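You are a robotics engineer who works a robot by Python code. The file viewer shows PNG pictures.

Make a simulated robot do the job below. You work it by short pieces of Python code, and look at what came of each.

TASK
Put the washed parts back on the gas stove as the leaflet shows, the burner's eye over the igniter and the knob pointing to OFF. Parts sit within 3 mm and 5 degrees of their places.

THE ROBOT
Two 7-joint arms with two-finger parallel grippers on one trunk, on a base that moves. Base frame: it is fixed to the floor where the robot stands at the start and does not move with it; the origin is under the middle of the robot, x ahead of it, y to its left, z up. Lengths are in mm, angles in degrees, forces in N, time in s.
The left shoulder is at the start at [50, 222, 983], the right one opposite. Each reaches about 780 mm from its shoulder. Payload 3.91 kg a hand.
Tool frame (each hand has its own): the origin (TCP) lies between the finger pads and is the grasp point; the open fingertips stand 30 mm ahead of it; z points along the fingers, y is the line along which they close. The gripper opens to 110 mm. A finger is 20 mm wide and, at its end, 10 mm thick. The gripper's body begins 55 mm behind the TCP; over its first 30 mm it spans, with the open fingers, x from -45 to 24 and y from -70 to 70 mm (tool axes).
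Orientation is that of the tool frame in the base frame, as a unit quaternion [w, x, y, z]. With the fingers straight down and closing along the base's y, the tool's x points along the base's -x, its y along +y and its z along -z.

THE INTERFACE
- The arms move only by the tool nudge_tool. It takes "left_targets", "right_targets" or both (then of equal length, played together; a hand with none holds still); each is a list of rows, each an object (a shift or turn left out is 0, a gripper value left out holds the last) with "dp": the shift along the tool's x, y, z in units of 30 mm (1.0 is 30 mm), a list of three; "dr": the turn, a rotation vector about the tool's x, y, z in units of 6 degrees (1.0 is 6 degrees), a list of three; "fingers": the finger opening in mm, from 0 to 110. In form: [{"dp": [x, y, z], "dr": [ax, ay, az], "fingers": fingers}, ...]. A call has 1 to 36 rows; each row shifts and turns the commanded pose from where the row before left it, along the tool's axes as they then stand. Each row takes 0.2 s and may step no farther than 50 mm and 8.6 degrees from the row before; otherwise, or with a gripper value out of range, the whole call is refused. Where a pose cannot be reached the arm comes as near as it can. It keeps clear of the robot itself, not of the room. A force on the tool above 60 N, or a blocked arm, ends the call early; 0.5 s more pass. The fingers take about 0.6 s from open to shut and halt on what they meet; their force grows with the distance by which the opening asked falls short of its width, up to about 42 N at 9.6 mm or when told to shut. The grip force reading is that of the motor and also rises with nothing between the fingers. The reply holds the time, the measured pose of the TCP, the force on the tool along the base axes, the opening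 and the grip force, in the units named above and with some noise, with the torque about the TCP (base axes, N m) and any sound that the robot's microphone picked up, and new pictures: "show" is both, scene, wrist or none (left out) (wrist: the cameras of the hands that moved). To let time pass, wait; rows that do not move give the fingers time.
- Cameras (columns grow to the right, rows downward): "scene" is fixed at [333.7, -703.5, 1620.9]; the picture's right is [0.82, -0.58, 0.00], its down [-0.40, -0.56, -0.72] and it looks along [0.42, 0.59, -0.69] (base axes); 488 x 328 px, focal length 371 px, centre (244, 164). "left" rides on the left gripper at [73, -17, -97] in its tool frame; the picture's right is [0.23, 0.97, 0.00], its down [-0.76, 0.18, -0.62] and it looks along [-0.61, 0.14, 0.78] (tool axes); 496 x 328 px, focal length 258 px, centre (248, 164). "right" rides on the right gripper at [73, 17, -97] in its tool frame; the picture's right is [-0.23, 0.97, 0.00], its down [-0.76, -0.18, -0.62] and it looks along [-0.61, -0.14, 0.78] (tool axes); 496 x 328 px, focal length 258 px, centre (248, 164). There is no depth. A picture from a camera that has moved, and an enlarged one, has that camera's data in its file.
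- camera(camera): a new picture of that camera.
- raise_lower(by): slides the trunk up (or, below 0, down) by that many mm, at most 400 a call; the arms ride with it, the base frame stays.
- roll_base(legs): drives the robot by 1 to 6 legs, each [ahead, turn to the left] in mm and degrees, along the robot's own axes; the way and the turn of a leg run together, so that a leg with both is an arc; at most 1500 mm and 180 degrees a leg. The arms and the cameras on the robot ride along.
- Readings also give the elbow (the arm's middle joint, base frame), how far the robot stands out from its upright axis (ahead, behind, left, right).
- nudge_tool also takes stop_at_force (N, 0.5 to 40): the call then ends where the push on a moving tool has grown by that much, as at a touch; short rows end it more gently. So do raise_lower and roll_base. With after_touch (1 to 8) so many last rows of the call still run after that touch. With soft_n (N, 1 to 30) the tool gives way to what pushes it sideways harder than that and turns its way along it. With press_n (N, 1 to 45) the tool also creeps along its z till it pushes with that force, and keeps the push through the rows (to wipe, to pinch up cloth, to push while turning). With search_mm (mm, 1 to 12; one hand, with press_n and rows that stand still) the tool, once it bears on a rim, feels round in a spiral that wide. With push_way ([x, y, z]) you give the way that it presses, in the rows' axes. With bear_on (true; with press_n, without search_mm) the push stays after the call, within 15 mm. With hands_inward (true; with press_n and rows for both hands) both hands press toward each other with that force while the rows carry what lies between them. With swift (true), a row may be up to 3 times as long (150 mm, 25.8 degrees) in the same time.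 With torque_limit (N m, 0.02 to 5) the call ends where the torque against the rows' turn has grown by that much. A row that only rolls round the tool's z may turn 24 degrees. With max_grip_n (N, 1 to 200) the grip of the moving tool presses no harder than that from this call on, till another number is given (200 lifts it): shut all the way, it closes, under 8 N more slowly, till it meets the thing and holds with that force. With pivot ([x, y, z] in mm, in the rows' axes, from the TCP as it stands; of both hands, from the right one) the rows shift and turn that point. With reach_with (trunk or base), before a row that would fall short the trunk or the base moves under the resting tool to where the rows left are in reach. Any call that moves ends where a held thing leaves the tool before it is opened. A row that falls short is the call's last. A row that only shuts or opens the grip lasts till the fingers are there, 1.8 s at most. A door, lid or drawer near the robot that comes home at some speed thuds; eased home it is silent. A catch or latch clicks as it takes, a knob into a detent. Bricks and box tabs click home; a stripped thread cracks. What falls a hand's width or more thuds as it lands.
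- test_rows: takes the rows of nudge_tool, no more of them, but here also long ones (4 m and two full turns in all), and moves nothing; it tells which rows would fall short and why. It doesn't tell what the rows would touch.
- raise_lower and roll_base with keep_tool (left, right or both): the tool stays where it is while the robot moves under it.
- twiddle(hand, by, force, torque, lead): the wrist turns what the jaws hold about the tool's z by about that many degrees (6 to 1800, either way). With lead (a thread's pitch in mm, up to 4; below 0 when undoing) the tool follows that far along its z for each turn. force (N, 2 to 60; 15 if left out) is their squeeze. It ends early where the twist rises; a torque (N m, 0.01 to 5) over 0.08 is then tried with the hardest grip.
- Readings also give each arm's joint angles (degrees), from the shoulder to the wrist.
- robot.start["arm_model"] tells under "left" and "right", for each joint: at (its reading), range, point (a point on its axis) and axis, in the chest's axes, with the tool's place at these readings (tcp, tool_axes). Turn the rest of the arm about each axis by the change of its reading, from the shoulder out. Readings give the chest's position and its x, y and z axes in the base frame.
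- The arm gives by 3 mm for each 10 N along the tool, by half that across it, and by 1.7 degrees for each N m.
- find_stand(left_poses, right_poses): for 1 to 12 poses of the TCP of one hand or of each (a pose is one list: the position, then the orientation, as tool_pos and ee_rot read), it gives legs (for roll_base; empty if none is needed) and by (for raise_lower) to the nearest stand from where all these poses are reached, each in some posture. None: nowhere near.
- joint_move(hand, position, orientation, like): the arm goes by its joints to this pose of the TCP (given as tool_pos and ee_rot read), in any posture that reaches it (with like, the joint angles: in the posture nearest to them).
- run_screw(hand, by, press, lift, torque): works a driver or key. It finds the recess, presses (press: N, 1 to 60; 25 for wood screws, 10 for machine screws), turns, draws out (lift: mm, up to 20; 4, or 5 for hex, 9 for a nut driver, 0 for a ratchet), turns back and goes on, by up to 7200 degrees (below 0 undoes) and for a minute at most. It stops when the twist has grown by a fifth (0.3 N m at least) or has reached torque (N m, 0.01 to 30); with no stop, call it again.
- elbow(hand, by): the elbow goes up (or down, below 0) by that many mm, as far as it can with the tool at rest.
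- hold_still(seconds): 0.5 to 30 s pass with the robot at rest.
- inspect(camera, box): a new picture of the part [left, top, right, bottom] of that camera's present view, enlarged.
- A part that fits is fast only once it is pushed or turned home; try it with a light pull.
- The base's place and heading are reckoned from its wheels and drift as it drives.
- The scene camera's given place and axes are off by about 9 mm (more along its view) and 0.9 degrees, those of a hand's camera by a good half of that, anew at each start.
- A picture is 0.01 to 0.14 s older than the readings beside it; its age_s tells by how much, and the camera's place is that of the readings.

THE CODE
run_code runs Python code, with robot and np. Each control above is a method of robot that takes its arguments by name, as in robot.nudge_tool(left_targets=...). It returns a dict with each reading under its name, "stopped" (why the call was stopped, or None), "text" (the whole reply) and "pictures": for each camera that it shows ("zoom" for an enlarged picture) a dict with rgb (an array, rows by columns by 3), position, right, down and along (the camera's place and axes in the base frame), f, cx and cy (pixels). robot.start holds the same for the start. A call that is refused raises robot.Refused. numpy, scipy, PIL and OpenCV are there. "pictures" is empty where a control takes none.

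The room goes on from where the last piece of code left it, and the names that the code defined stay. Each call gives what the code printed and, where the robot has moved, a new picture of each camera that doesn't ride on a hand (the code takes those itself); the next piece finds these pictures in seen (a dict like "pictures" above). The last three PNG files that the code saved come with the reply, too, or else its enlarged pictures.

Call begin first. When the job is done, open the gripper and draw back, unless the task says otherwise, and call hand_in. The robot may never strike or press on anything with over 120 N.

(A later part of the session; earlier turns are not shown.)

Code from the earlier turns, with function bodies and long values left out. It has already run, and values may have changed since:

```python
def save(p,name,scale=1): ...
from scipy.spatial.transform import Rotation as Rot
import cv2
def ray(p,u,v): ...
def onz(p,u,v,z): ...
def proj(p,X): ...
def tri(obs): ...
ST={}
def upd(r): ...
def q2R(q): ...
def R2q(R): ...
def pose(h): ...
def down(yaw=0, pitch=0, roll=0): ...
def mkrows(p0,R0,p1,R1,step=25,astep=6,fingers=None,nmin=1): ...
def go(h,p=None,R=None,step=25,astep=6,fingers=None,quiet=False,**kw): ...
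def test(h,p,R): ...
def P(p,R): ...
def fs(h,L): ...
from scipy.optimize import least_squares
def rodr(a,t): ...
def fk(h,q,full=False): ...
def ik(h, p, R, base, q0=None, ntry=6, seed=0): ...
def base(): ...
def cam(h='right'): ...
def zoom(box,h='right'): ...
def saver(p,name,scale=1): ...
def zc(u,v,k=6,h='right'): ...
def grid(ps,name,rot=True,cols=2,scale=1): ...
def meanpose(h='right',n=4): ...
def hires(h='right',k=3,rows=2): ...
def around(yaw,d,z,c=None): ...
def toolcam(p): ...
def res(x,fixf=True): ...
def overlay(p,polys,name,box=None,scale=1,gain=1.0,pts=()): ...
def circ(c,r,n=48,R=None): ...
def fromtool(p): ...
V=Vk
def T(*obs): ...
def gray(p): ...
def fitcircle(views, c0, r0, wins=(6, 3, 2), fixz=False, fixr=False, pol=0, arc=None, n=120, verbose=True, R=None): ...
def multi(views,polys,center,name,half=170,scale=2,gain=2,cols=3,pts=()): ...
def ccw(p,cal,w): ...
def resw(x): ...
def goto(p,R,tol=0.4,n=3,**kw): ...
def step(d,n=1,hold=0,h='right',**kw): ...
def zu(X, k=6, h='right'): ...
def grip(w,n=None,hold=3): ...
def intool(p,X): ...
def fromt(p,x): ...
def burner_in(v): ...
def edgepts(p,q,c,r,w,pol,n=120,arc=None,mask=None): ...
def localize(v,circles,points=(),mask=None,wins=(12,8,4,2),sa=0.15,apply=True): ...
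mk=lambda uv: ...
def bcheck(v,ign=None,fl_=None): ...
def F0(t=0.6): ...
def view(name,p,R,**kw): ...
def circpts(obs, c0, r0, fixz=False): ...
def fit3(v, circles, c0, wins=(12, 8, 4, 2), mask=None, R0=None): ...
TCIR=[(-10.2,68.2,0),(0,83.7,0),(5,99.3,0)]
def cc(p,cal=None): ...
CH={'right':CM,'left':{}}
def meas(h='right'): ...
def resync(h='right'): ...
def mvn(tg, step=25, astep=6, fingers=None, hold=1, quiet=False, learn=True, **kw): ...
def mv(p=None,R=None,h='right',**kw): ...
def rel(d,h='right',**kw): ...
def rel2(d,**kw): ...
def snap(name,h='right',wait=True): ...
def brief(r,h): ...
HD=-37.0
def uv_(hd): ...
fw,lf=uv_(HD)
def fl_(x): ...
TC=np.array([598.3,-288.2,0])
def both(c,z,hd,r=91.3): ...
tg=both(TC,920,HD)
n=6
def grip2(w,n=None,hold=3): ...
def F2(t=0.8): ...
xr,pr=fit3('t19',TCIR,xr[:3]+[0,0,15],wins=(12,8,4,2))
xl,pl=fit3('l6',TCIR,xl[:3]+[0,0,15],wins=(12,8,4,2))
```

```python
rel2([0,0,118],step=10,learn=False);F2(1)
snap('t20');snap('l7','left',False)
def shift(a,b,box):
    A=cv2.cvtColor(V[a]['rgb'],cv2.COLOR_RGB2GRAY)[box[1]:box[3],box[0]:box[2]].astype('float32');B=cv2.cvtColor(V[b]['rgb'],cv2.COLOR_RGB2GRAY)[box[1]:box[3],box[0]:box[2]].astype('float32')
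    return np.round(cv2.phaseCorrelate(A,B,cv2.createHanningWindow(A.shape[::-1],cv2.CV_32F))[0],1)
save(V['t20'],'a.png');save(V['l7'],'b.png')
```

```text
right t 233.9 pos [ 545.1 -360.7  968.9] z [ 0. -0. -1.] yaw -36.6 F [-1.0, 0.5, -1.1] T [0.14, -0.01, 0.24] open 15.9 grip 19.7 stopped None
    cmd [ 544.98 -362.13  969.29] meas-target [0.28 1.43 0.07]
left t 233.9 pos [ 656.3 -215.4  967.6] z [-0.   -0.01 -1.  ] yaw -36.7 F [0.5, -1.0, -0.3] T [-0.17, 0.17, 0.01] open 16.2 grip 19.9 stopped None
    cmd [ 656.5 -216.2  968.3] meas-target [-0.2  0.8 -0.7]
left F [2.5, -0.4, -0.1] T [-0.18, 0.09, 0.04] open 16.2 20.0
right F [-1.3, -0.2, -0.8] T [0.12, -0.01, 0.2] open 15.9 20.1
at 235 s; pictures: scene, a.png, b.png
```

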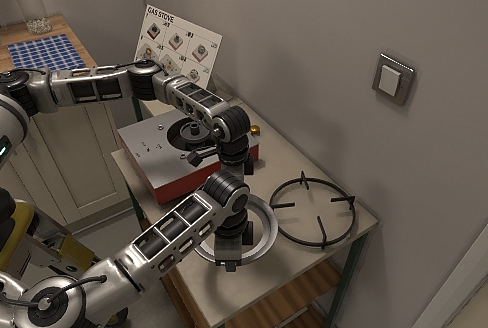

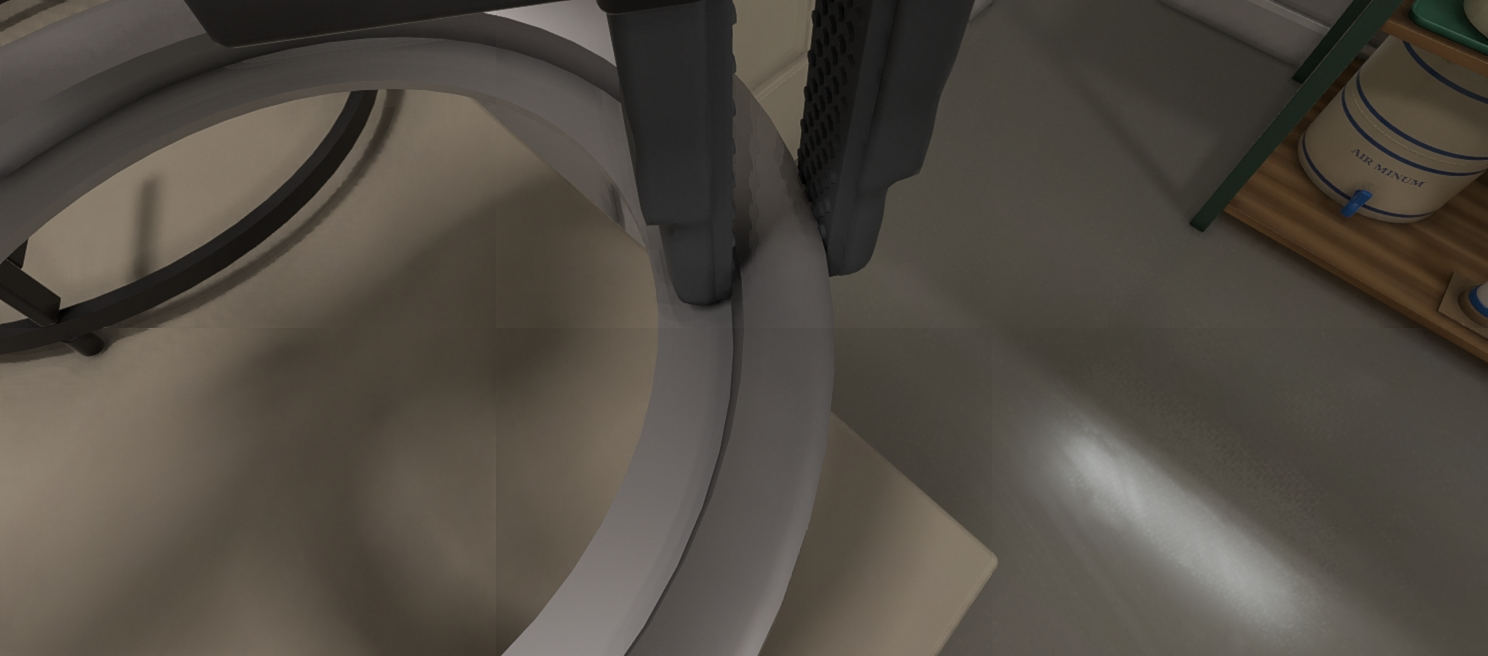

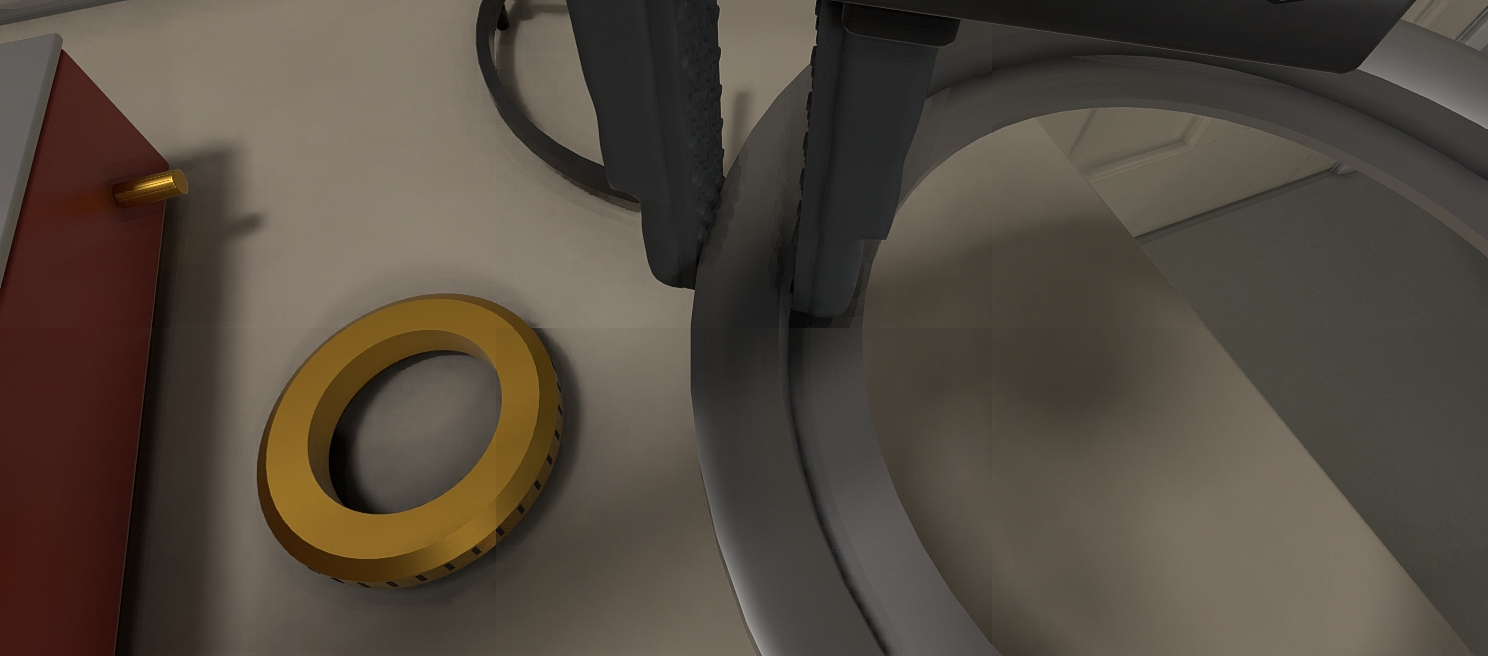

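```python
r=upd(robot.roll_base(legs=[[0,43.8]]));brief(r,'left');brief(r,'right');print(base())
resync('left');resync('right')
snap('t21');snap('l8','left',False)
save(V['t21'],'a.png');save(V['l8'],'b.png')
print((CH['left']['p']+CH['right']['p'])/2)
```

```text
left t 237.9 pos [702.2 192.7 967.3] z [ 0.01 -0.   -1.  ] yaw 6.1 F [0.9, 2.1, 0.6] T [-0.16, -0.09, 0.09] open 16.1 grip 20.0 stopped None
right t 237.9 pos [720.1  11.9 968.9] z [ 0.  0. -1.] yaw 6.3 F [-2.2, -1.8, -1.0] T [0.06, 0.08, 0.23] open 16.1 grip 20.2 stopped None
(159.0, 47.5, 4.8, 1141.9)
[710.94 102.41 968.14]
at 238 s; pictures: scene, a.png, b.png
```

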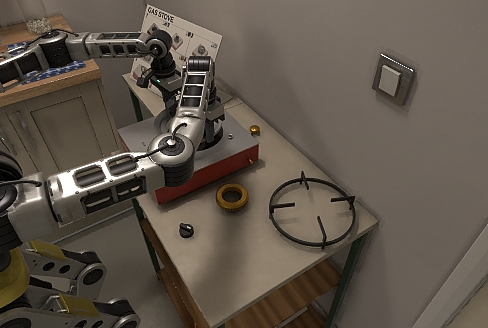

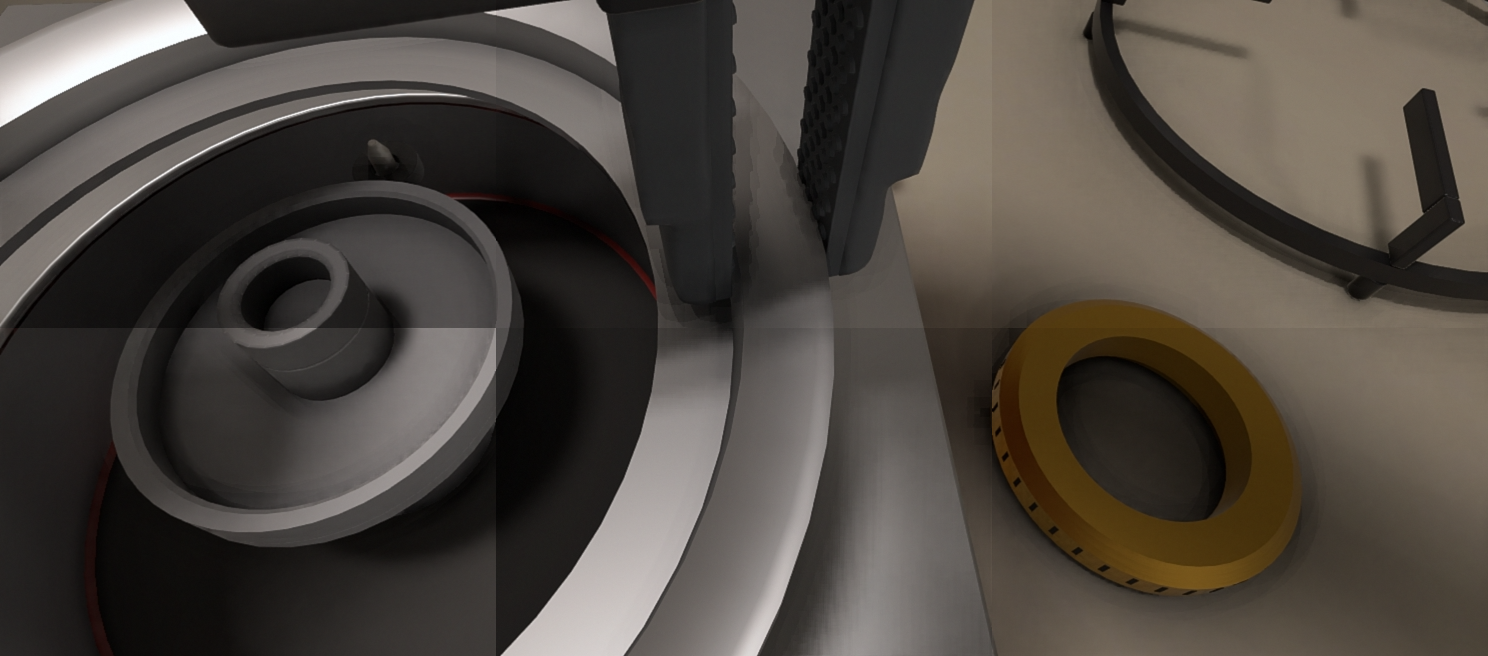

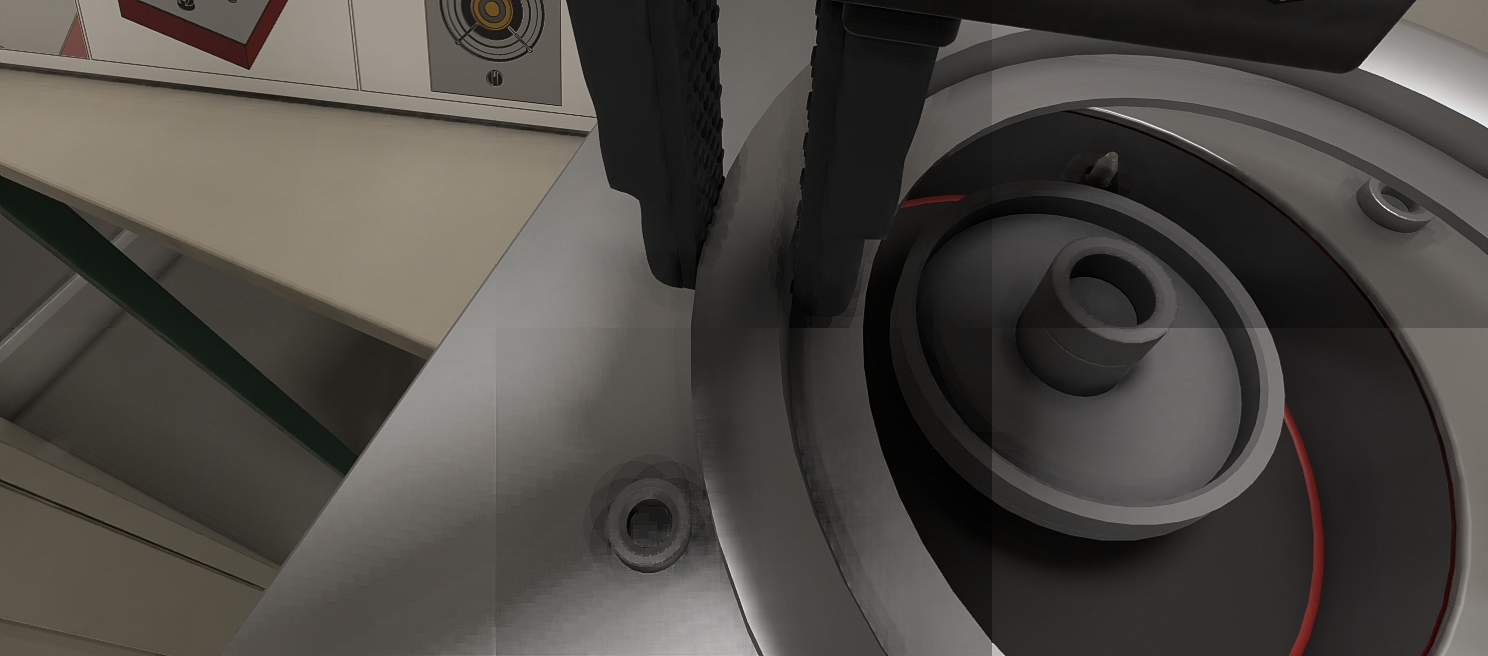

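```python
BCIR=[(22,13.75,0),(0,41.5,1)]
def fitc(v,circles,c0,wins=(8,4,2),mask=None,verbose=True):
    # level part: centre only
    p=V[v];q=cc(p);x=np.array(c0,float)
    for w in wins:
        D=[edgepts(p,q,x+[0,0,dz],r,w,pol,n=160,mask=mask) for dz,r,pol in circles];x0=x.copy()
        f=lambda y:np.concatenate([np.sum((proj(q,X+y-x0)-e)*nn,1) for X,e,nn in D if len(X)])
        s=least_squares(f,x,loss='soft_l1' if w>4 else 'cauchy');x=s.x
    if verbose:print(v,'centre',x,'in tool',intool(p,x),'n',[len(d[0]) for d in D],'mad %.2f'%np.median(np.abs(s.fun)))
    return x,[circ(x+[0,0,dz],r,100) for dz,r,pol in circles]
br0=onz(cc(V['t21']),285,292,910);bl0=onz(cc(V['l8']),1115,288,910);print(br0,bl0)
br,p1=fitc('t21',BCIR,br0-[0,0,22]);bl,p2=fitc('l8',BCIR,bl0-[0,0,22])
xr,p3=fit3('t21',TCIR,fromt(V['t21'],[-1.3,90.16,25.9]),wins=(5,3,2));xl,p4=fit3('l8',TCIR,fromt(V['l8'],[-0.2,-90.8,25.2]),wins=(5,3,2))
print('offset by right',br-xr[:3],'by left',bl-xl[:3])
overlay(V['t21'],p1+p3,'a.png',gain=1.4);overlay(V['l8'],p2+p4,'b.png',gain=1.4)
```

```text
[737.08 118.11 910.  ] [738.37 116.09 910.  ]
t21 centre [737.01 118.07 888.89] in tool [-29.32 103.09  80.34] n [151, 146] mad 0.60
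l8 centre [737.04 116.35 890.12] in tool [-25.98 -79.02  77.98] n [99, 155] mad 0.77
t21 centre [711.16 102.06 942.72] tilt about x,y [-0.39 -0.05] in tool [-1.9  90.28 26.43] n [114, 48, 42] mad 0.31
l8 centre [711.12 102.71 944.82] tilt about x,y [-1.24  0.25] in tool [  0.96 -90.23  23.23] n [98, 33, 39] mad 0.40
offset by right [ 25.85  16.01 -53.83] by left [ 25.92  13.63 -54.69]
at 238 s; pictures: a.png, b.png
```

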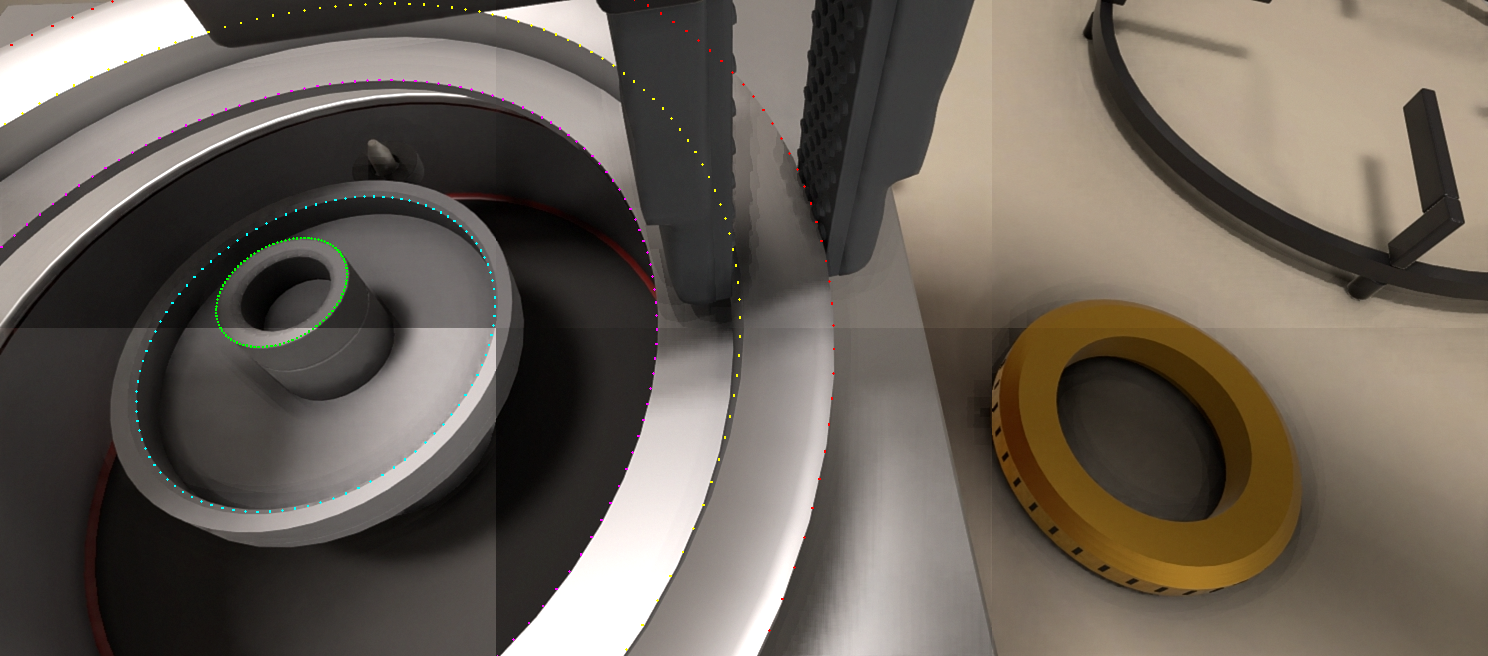

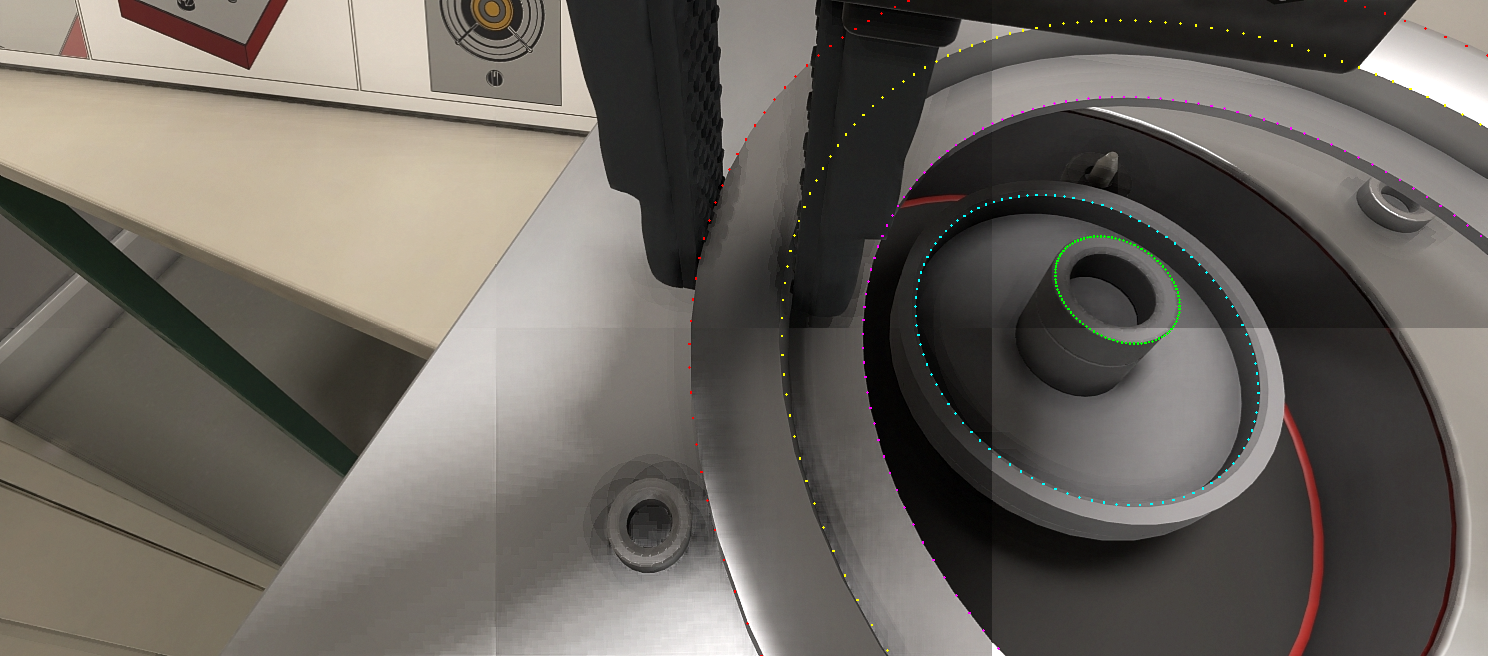

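```python
rel2([26.3,14.8,0],step=5,learn=False,quiet=True)
rel2([0,0,-34],step=4,learn=False,stop_at_force=4)
def traycheck(a,b):
    snap(a);snap(b,'left',False)
    br_,p1=fitc(a,BCIR,[737,117.5,888.5],wins=(14,8,4,2));bl_,p2=fitc(b,BCIR,[737,117,889],wins=(14,8,4,2))
    xr,p3=fit3(a,TCIR,fromt(V[a],[-1.6,90.2,26.2]),wins=(5,3,2));xl,p4=fit3(b,TCIR,fromt(V[b],[0.5,-90.5,24]),wins=(5,3,2))
    print('offset by right',br_-xr[:3],'by left',bl_-xl[:3])
    overlay(V[a],p1+p3,'a.png',gain=1.4);overlay(V[b],p2+p4,'b.png',gain=1.4)
traycheck('t22','l9')
```

```text
right t 242.6 pos [746.1  26.  934.6] z [-0.  0. -1.] yaw 6.8 F [-1.4, 1.4, -1.1] T [0.13, 0.03, 0.11] open 16.2 grip 19.6 stopped None
    cmd [745.98  26.92 934.97] meas-target [ 0.33 -0.11 -0.14]
left t 242.6 pos [729.9 208.  933.2] z [ 0.01 -0.01 -1.  ] yaw 6.2 F [1.6, -1.6, -1.1] T [-0.08, -0.02, 0.0] open 16.5 grip 19.8 stopped None
    cmd [728.5 207.5 933.3] meas-target [ 1.4  0.5 -0.1]
t22 centre [736.81 117.72 889.83] in tool [-1.44 91.23 45.25] n [158, 140] mad 0.51
l9 centre [737.21 117.42 891.29] in tool [  2.   -90.23  42.88] n [116, 125] mad 0.95
t22 centre [737.74 116.83 908.86] tilt about x,y [-0.29  0.17] in tool [-2.25 90.27 26.23] n [114, 45, 39] mad 0.28
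l9 centre [737.78 117.69 910.65] tilt about x,y [-1.15  0.49] in tool [  1.3  -90.22  23.53] n [106, 34, 44] mad 0.29
offset by right [ -0.93   0.89 -19.02] by left [ -0.57  -0.27 -19.36]
at 243 s; pictures: scene, a.png, b.png
```

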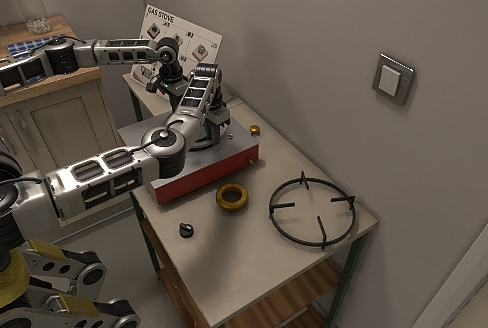

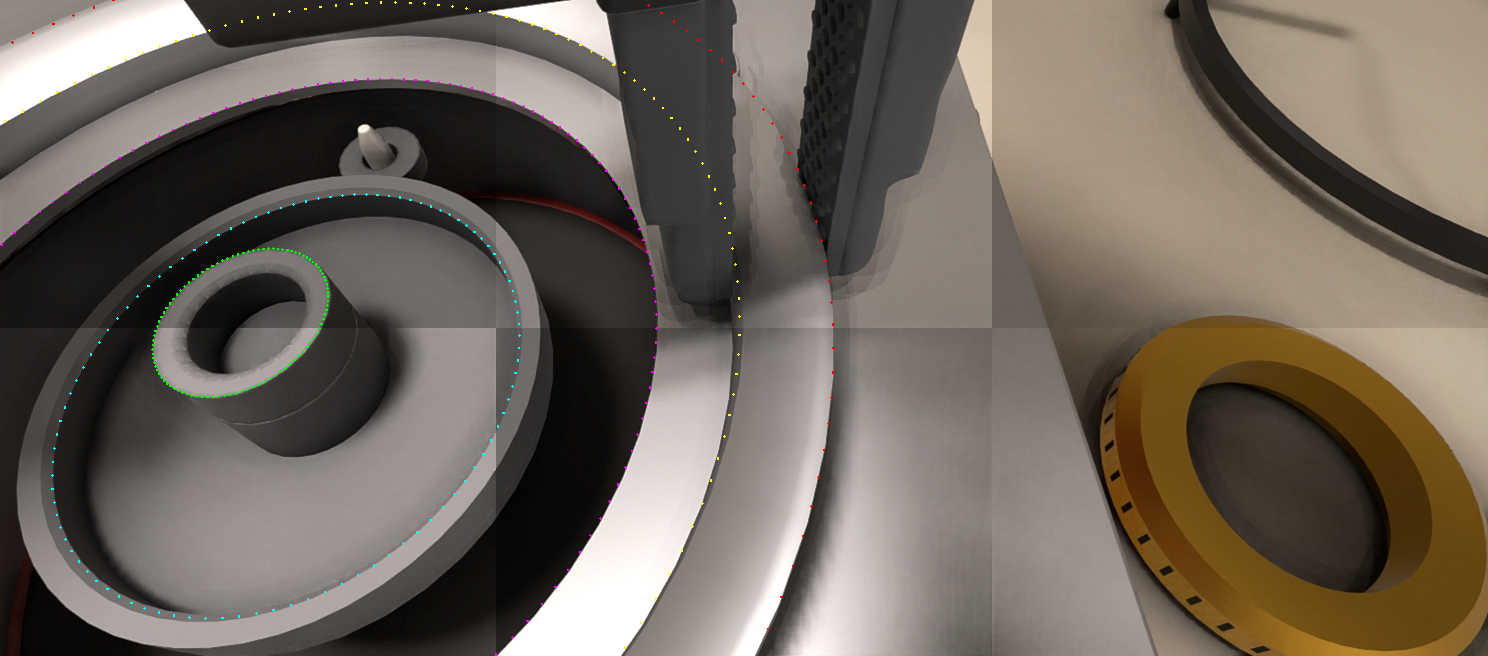

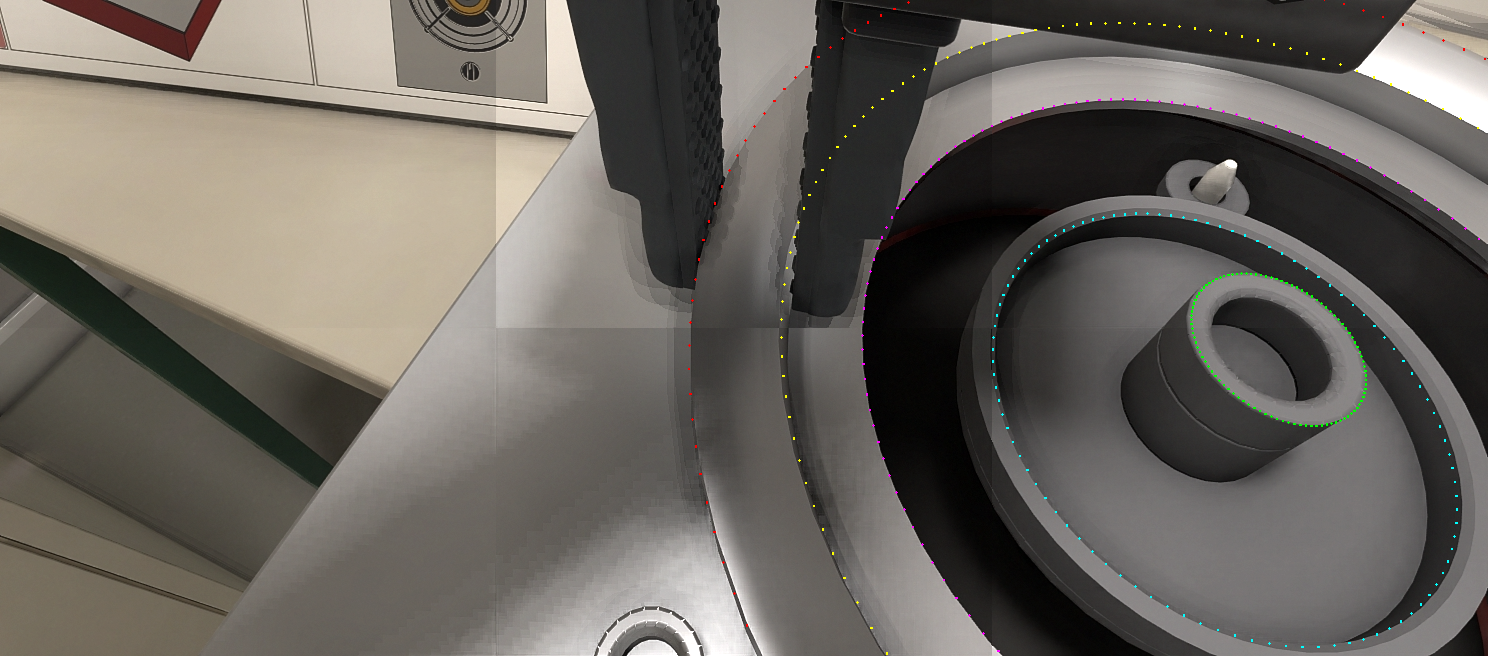

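```python
r=rel2([-0.2,0.3,-19],step=1.0,learn=False,stop_at_force=3.5);F2()
traycheck('t23','l10')
```

```text
right t 247.6 pos [746.4  25.6 917.8] z [ 0.  0. -1.] yaw 6.7 F [-0.8, -2.3, 0.5] T [0.11, -0.1, 0.14] open 16.2 grip 19.9 stopped None
    cmd [745.78  27.22 915.97] meas-target [ 0.21 -0.88  1.73]
left t 247.6 pos [730.1 208.9 915.8] z [ 0.01 -0.01 -1.  ] yaw 6.3 F [-0.4, 0.5, 1.9] T [-0.15, -0.12, 0.07] open 16.5 grip 19.8 stopped None
    cmd [728.3 207.8 914.3] meas-target [1.8 1.1 1.5]
left F [0.0, 0.9, 0.9] T [-0.12, -0.1, 0.05] open 16.5 20.4
right F [-2.9, -2.8, 0.9] T [0.13, -0.05, 0.15] open 16.2 20.0
t23 centre [736.85 117.46 888.03] in tool [-1.47 91.06 28.98] n [149, 115] mad 0.65
l10 centre [737.41 117.88 889.63] in tool [  1.97 -90.56  26.35] n [127, 112] mad 0.84
t23 centre [737.73 116.74 890.63] tilt about x,y [-0.45 -1.03] in tool [-2.27 90.25 26.39] n [114, 44, 40] mad 0.33
l10 centre [737.67 118.35 892.65] tilt about x,y [-1.31 -0.63] in tool [  1.64 -90.15  23.33] n [103, 30, 40] mad 0.36
offset by right [-0.89  0.71 -2.6 ] by left [-0.25 -0.47 -3.02]
at 249 s; pictures: scene, a.png, b.png
```

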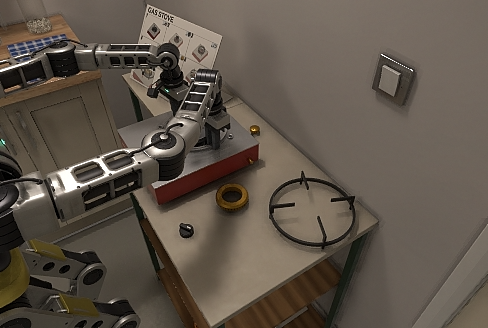

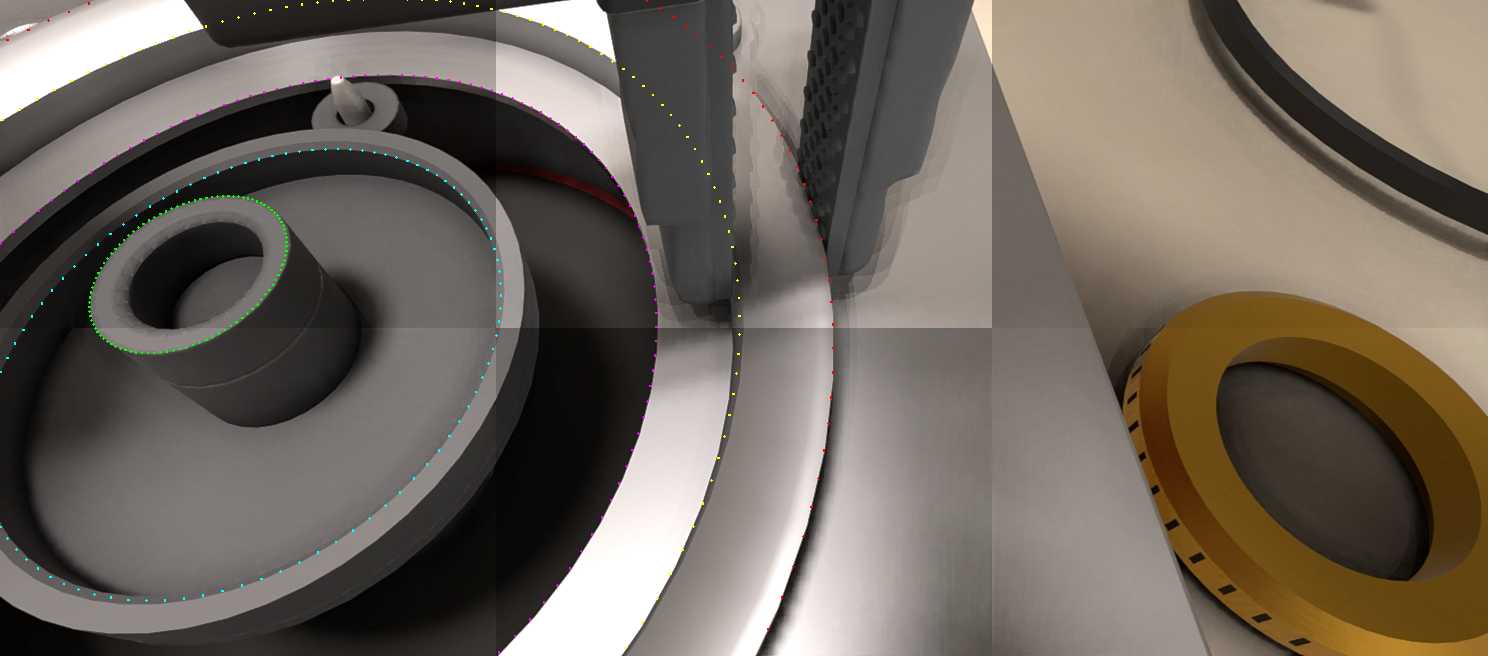

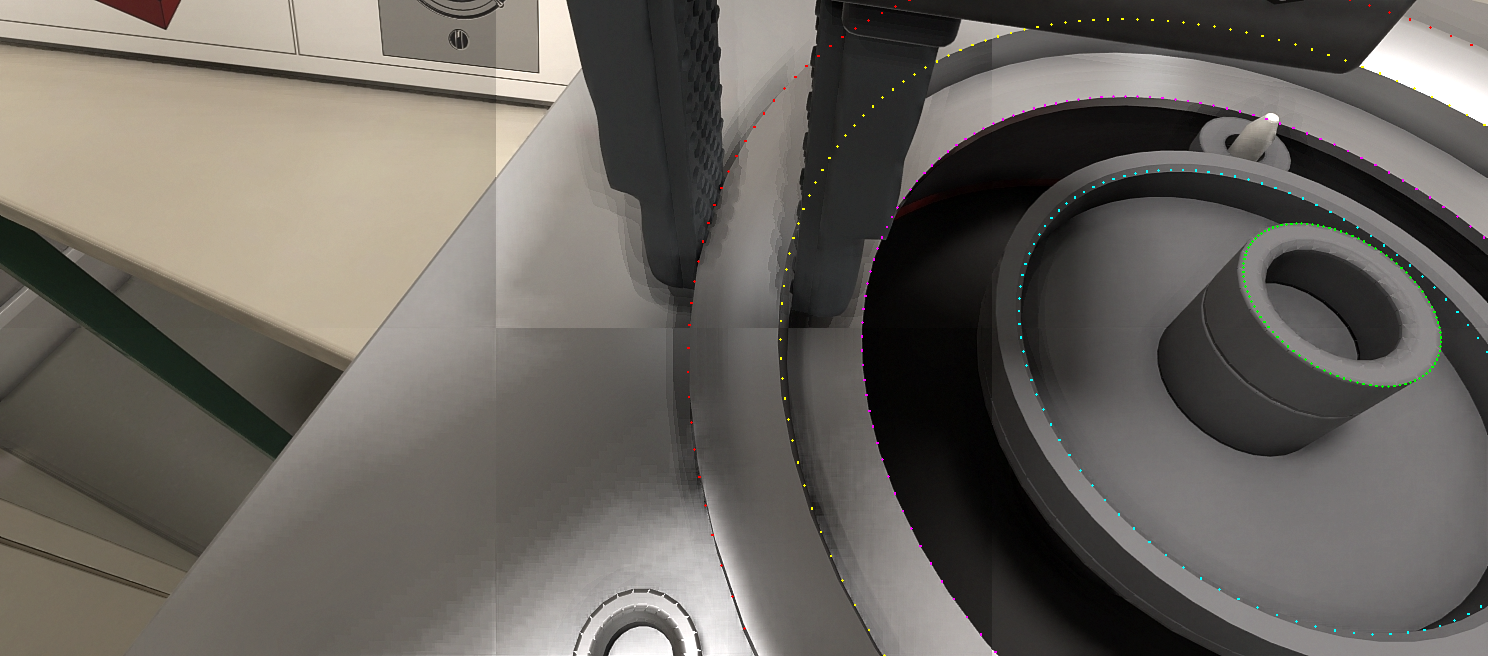

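```python
rel2([-1.0,-0.5,0.5],learn=False,quiet=True);F2()
r=rel2([0,0,-7],step=0.7,learn=False,stop_at_force=4);F2()
traycheck('t24','l11')
```

```text
left F [0.7, 3.0, -0.3] T [-0.11, -0.01, 0.07] open 16.5 19.9
right F [-0.9, -1.8, -0.8] T [0.15, 0.04, 0.15] open 16.1 20.2
RESYNC right [ 0.22 -0.53  5.74]
right t 251.8 pos [745.2  25.4 915.5] z [-0.    0.01 -1.  ] yaw 6.9 F [-0.5, -1.2, -1.1] T [0.06, 0.04, 0.1] open 16.2 grip 19.6 stopped stopped in row 5 (left hand): the force on the tool changed by as much as was asked; the commanded pose now lies on the row's line, as far along as the tool got
    cmd [745.    26.18 915.22] meas-target [ 0.22 -0.53  5.74]
RESYNC left [0.6 0.2 7.8]
left t 251.8 pos [727.9 207.5 915.6] z [ 0.   -0.01 -1.  ] yaw 6.2 F [-0.4, 1.5, 0.4] T [0.02, 0.01, 0.05] open 16.5 grip 19.8 stopped stopped in row 5 (left hand): the force on the tool changed by as much as was asked; the commanded pose now lies on the row's line, as far along as the tool got
    cmd [727.9 207.5 915.6] meas-target [0.6 0.2 7.8]
left F [2.6, 2.0, 0.7] T [-0.08, -0.05, 0.02] open 16.5 20.3
right F [-1.0, -1.6, -0.2] T [0.17, 0.09, 0.2] open 16.2 20.0
t24 centre [737.11 117.47 889.22] in tool [-2.81 91.48 26.35] n [151, 118] mad 0.64
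l11 centre [737.66 117.76 891.35] in tool [  0.35 -90.11  24.83] n [126, 114] mad 0.96
t24 centre [736.4  116.26 889.28] tilt about x,y [-1.17  0.33] in tool [-1.97 90.36 26.29] n [96, 19, 35] mad 0.36
l11 centre [736.59 117.57 892.33] tilt about x,y [-0.8  -0.67] in tool [  1.42 -90.19  23.84] n [102, 28, 46] mad 0.35
offset by right [ 0.71  1.21 -0.06] by left [ 1.06  0.19 -0.99]
at 253 s; pictures: scene, a.png, b.png
```

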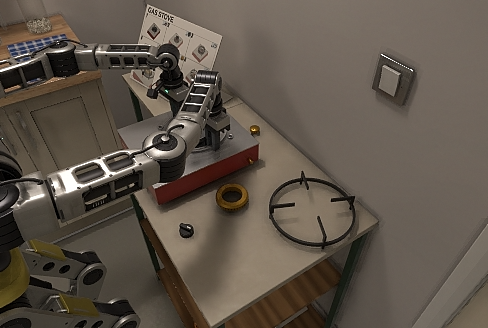

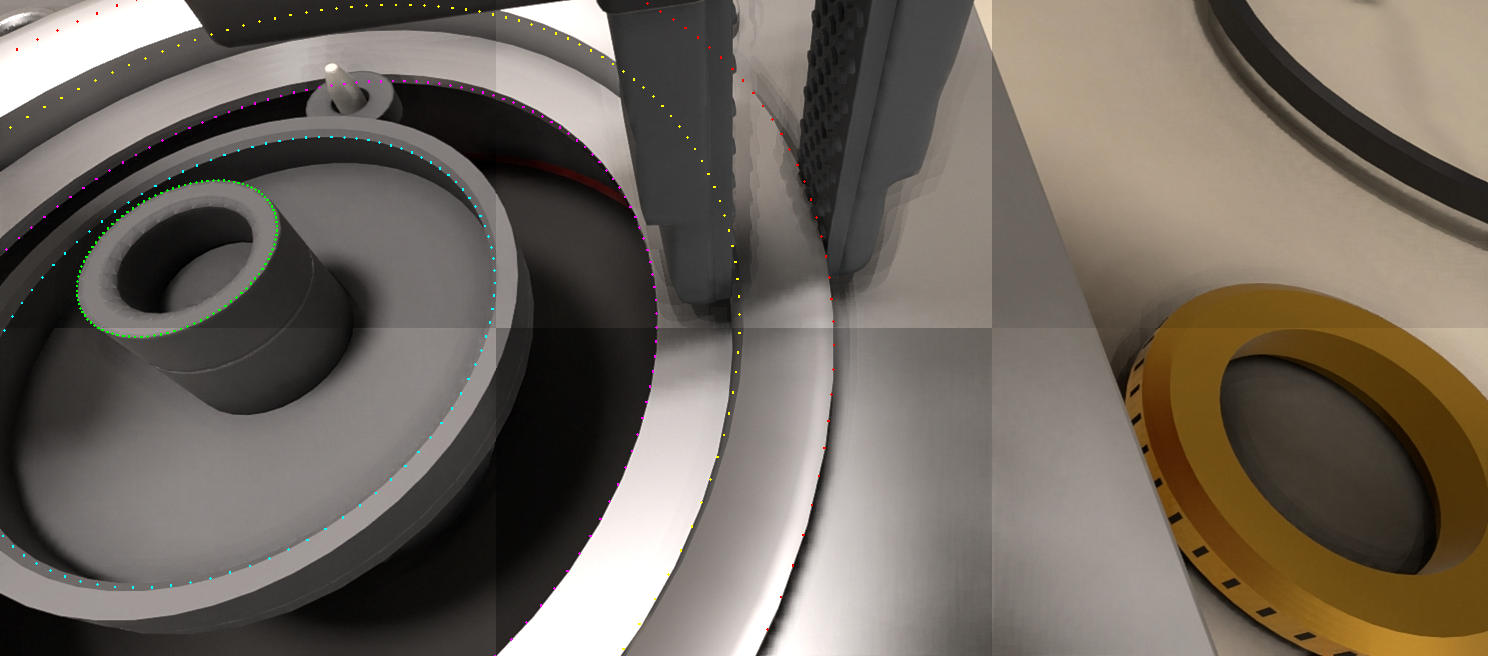

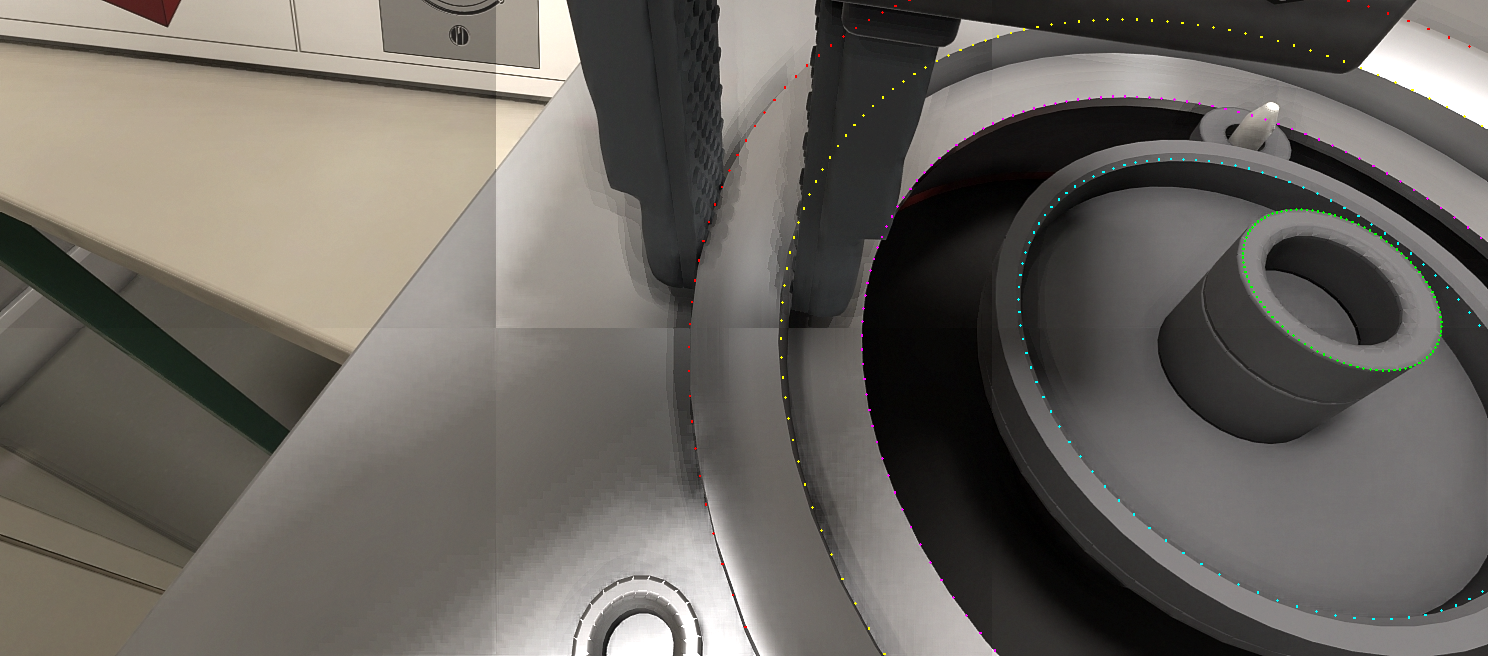

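```python
rel2([0.4,0.3,-2.0],learn=False,quiet=True);F2()
if max(ST['left_ft_force'][2],ST['right_ft_force'][2])<1.5:
    rel2([0,0,-1.2],learn=False,quiet=True);F2()
grip2(21,hold=2)
grip2(27,hold=1)
rel2([0,0,40],step=6,learn=False,quiet=True)
snap('t25');snap('l12','left',False)
br_,p1=fitc('t25',BCIR,[737,117.5,888.5],wins=(14,8,4,2));xr,p3=fit3('t25',TCIR,[737,117.5,883.5],wins=(10,5,3,2))
overlay(V['t25'],p1+p3,'a.png',gain=1.4);save(V['l12'],'b.png')
```

```text
left F [0.9, 1.2, 3.1] T [-0.01, -0.01, 0.05] open 16.5 19.7
right F [-1.9, -2.0, 1.4] T [0.14, 0.11, 0.22] open 16.2 20.1
left t 255.3 pos [728.3 207.4 915.6] z [ 0.01 -0.   -1.  ] yaw 6.2 F [-0.6, 1.0, 4.3] T [0.07, 0.04, 0.01] open 21.2 grip 0.6 stopped None
right t 255.3 pos [746.5  25.7 914.4] z [-0. -0. -1.] yaw 6.2 F [0.5, 0.7, 0.6] T [0.0, -0.01, 0.04] open 21.0 grip 0.0 stopped None
left t 256.1 pos [728.5 207.3 914.6] z [ 0.01 -0.   -1.  ] yaw 6.1 F [1.2, 0.9, 3.2] T [0.08, 0.03, 0.0] open 27.5 grip 0.3 stopped None
right t 256.1 pos [746.2  25.6 914.4] z [ 0.  0. -1.] yaw 6.2 F [-0.3, 0.2, 2.1] T [0.0, -0.01, 0.0] open 27.0 grip 0.0 stopped None
t25 centre [736.69 117.74 888.91] in tool [-1.31 92.34 64.24] n [159, 137] mad 0.48
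t25 centre [736.78 116.6  885.99] tilt about x,y [-0.12  0.25] in tool [-1.29 91.2  67.16] n [135, 84, 87] mad 0.29
at 259 s; pictures: scene, a.png, b.png
```

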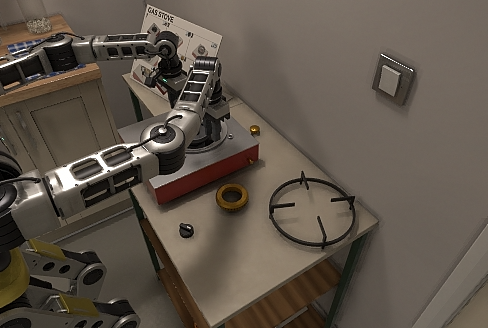

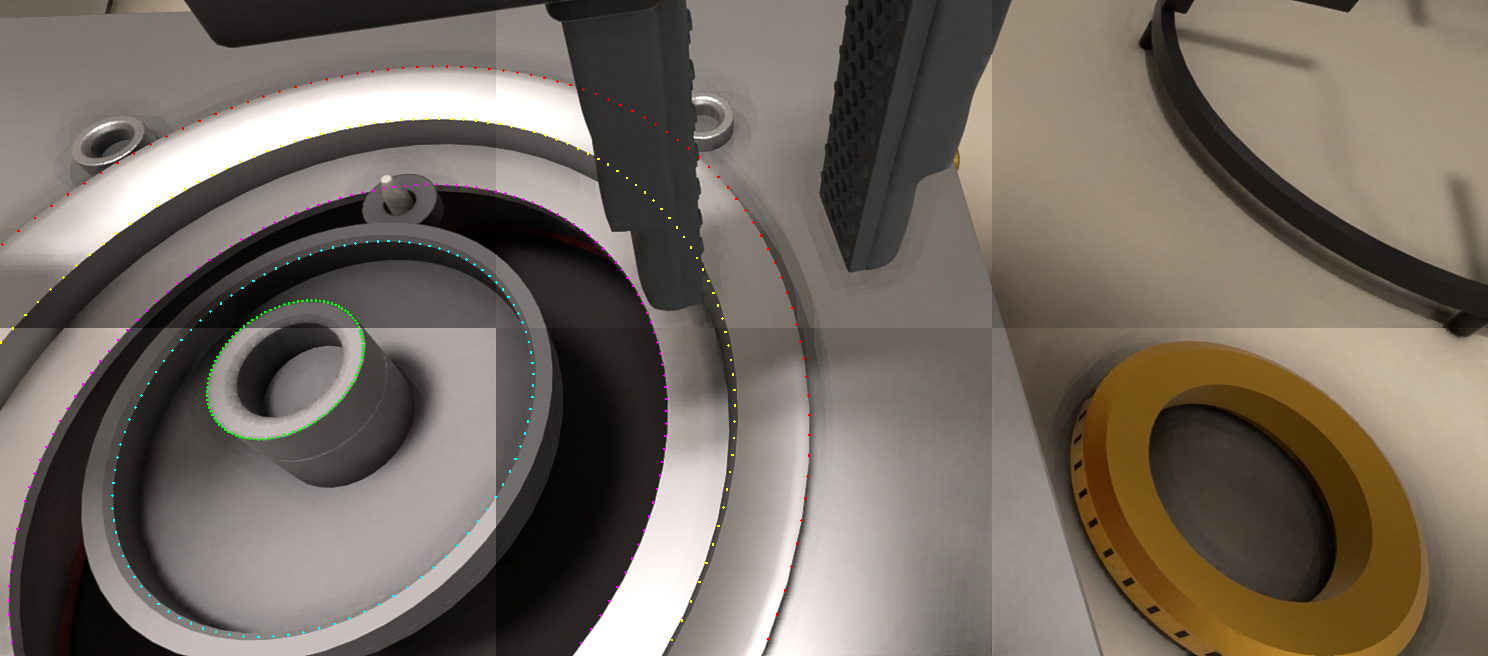

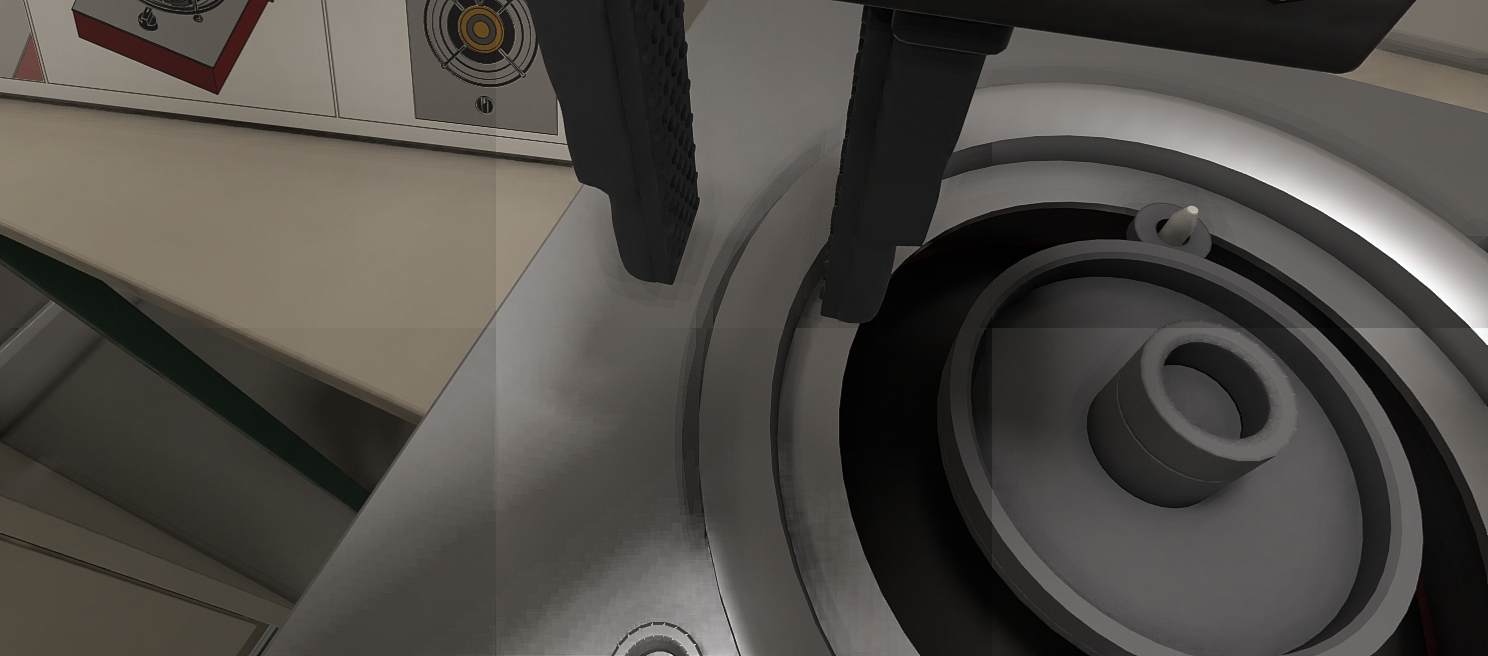

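```python
rel2([0,0,70],step=15,quiet=True)
def chest(p):
    b=base();return np.array([b[0],b[1],0])+Rot.from_euler('z',b[2],degrees=True).apply(p)
mv(chest([400,260,1180]),down(base()[2]),h='left');print(ST['left_joint angles'],ST['left_elbow'])
mv(chest([500,-260,1040]),down(base()[2]),fingers=110,quiet=True)
save(zoom([140,95,250,169],'scene'),'a.png',2)
r=upd(robot.roll_base(legs=[[0,32]]));print(base(),r['stopped'])
r=upd(robot.raise_lower(by=25,keep_tool='right'));print(base())
resync('left');resync('right')
view('s10',around(0,45,1010,[737,118]),down(0))
RG=np.array([706,-125,820.])
view('r1',around(0,30,930,RG),down(0))
save(V['s10'],'b.png');save(V['r1'],'c.png')
```

```text
left t 263.0 pos [ 535.1  340.  1178.4] z [ 0. -0. -1.] yaw 4.7 F [-0.1, -0.2, 0.5] T [-0.01, -0.01, 0.01] open 27.5 grip 0.0 stopped None
    cmd [ 535.59  340.11 1179.47] meas-target [-0.74 -0.16 -1.6 ]
[128.7, 52.3, -97.8, 97.2, -63.1, 109.2, -132.2] [326.6, 509.1, 1264.8]
(161.9, 50.3, 36.8, 1143.7) None
(161.9, 50.3, 36.8, 1168.6)
s10 [ 691.99  117.38 1009.47] [84.2, 52.4, -76.5, 96.5, -92.7, 99.2, -99.6] [624.2, -160.3, 1154.8]
r1 [ 675.56 -124.27  929.73] [68.6, 97.0, -80.4, 115.4, -92.8, 78.2, -124.2] [499.9, -345.6, 1180.5]
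at 274 s; pictures: scene, a.png, b.png, c.png
```

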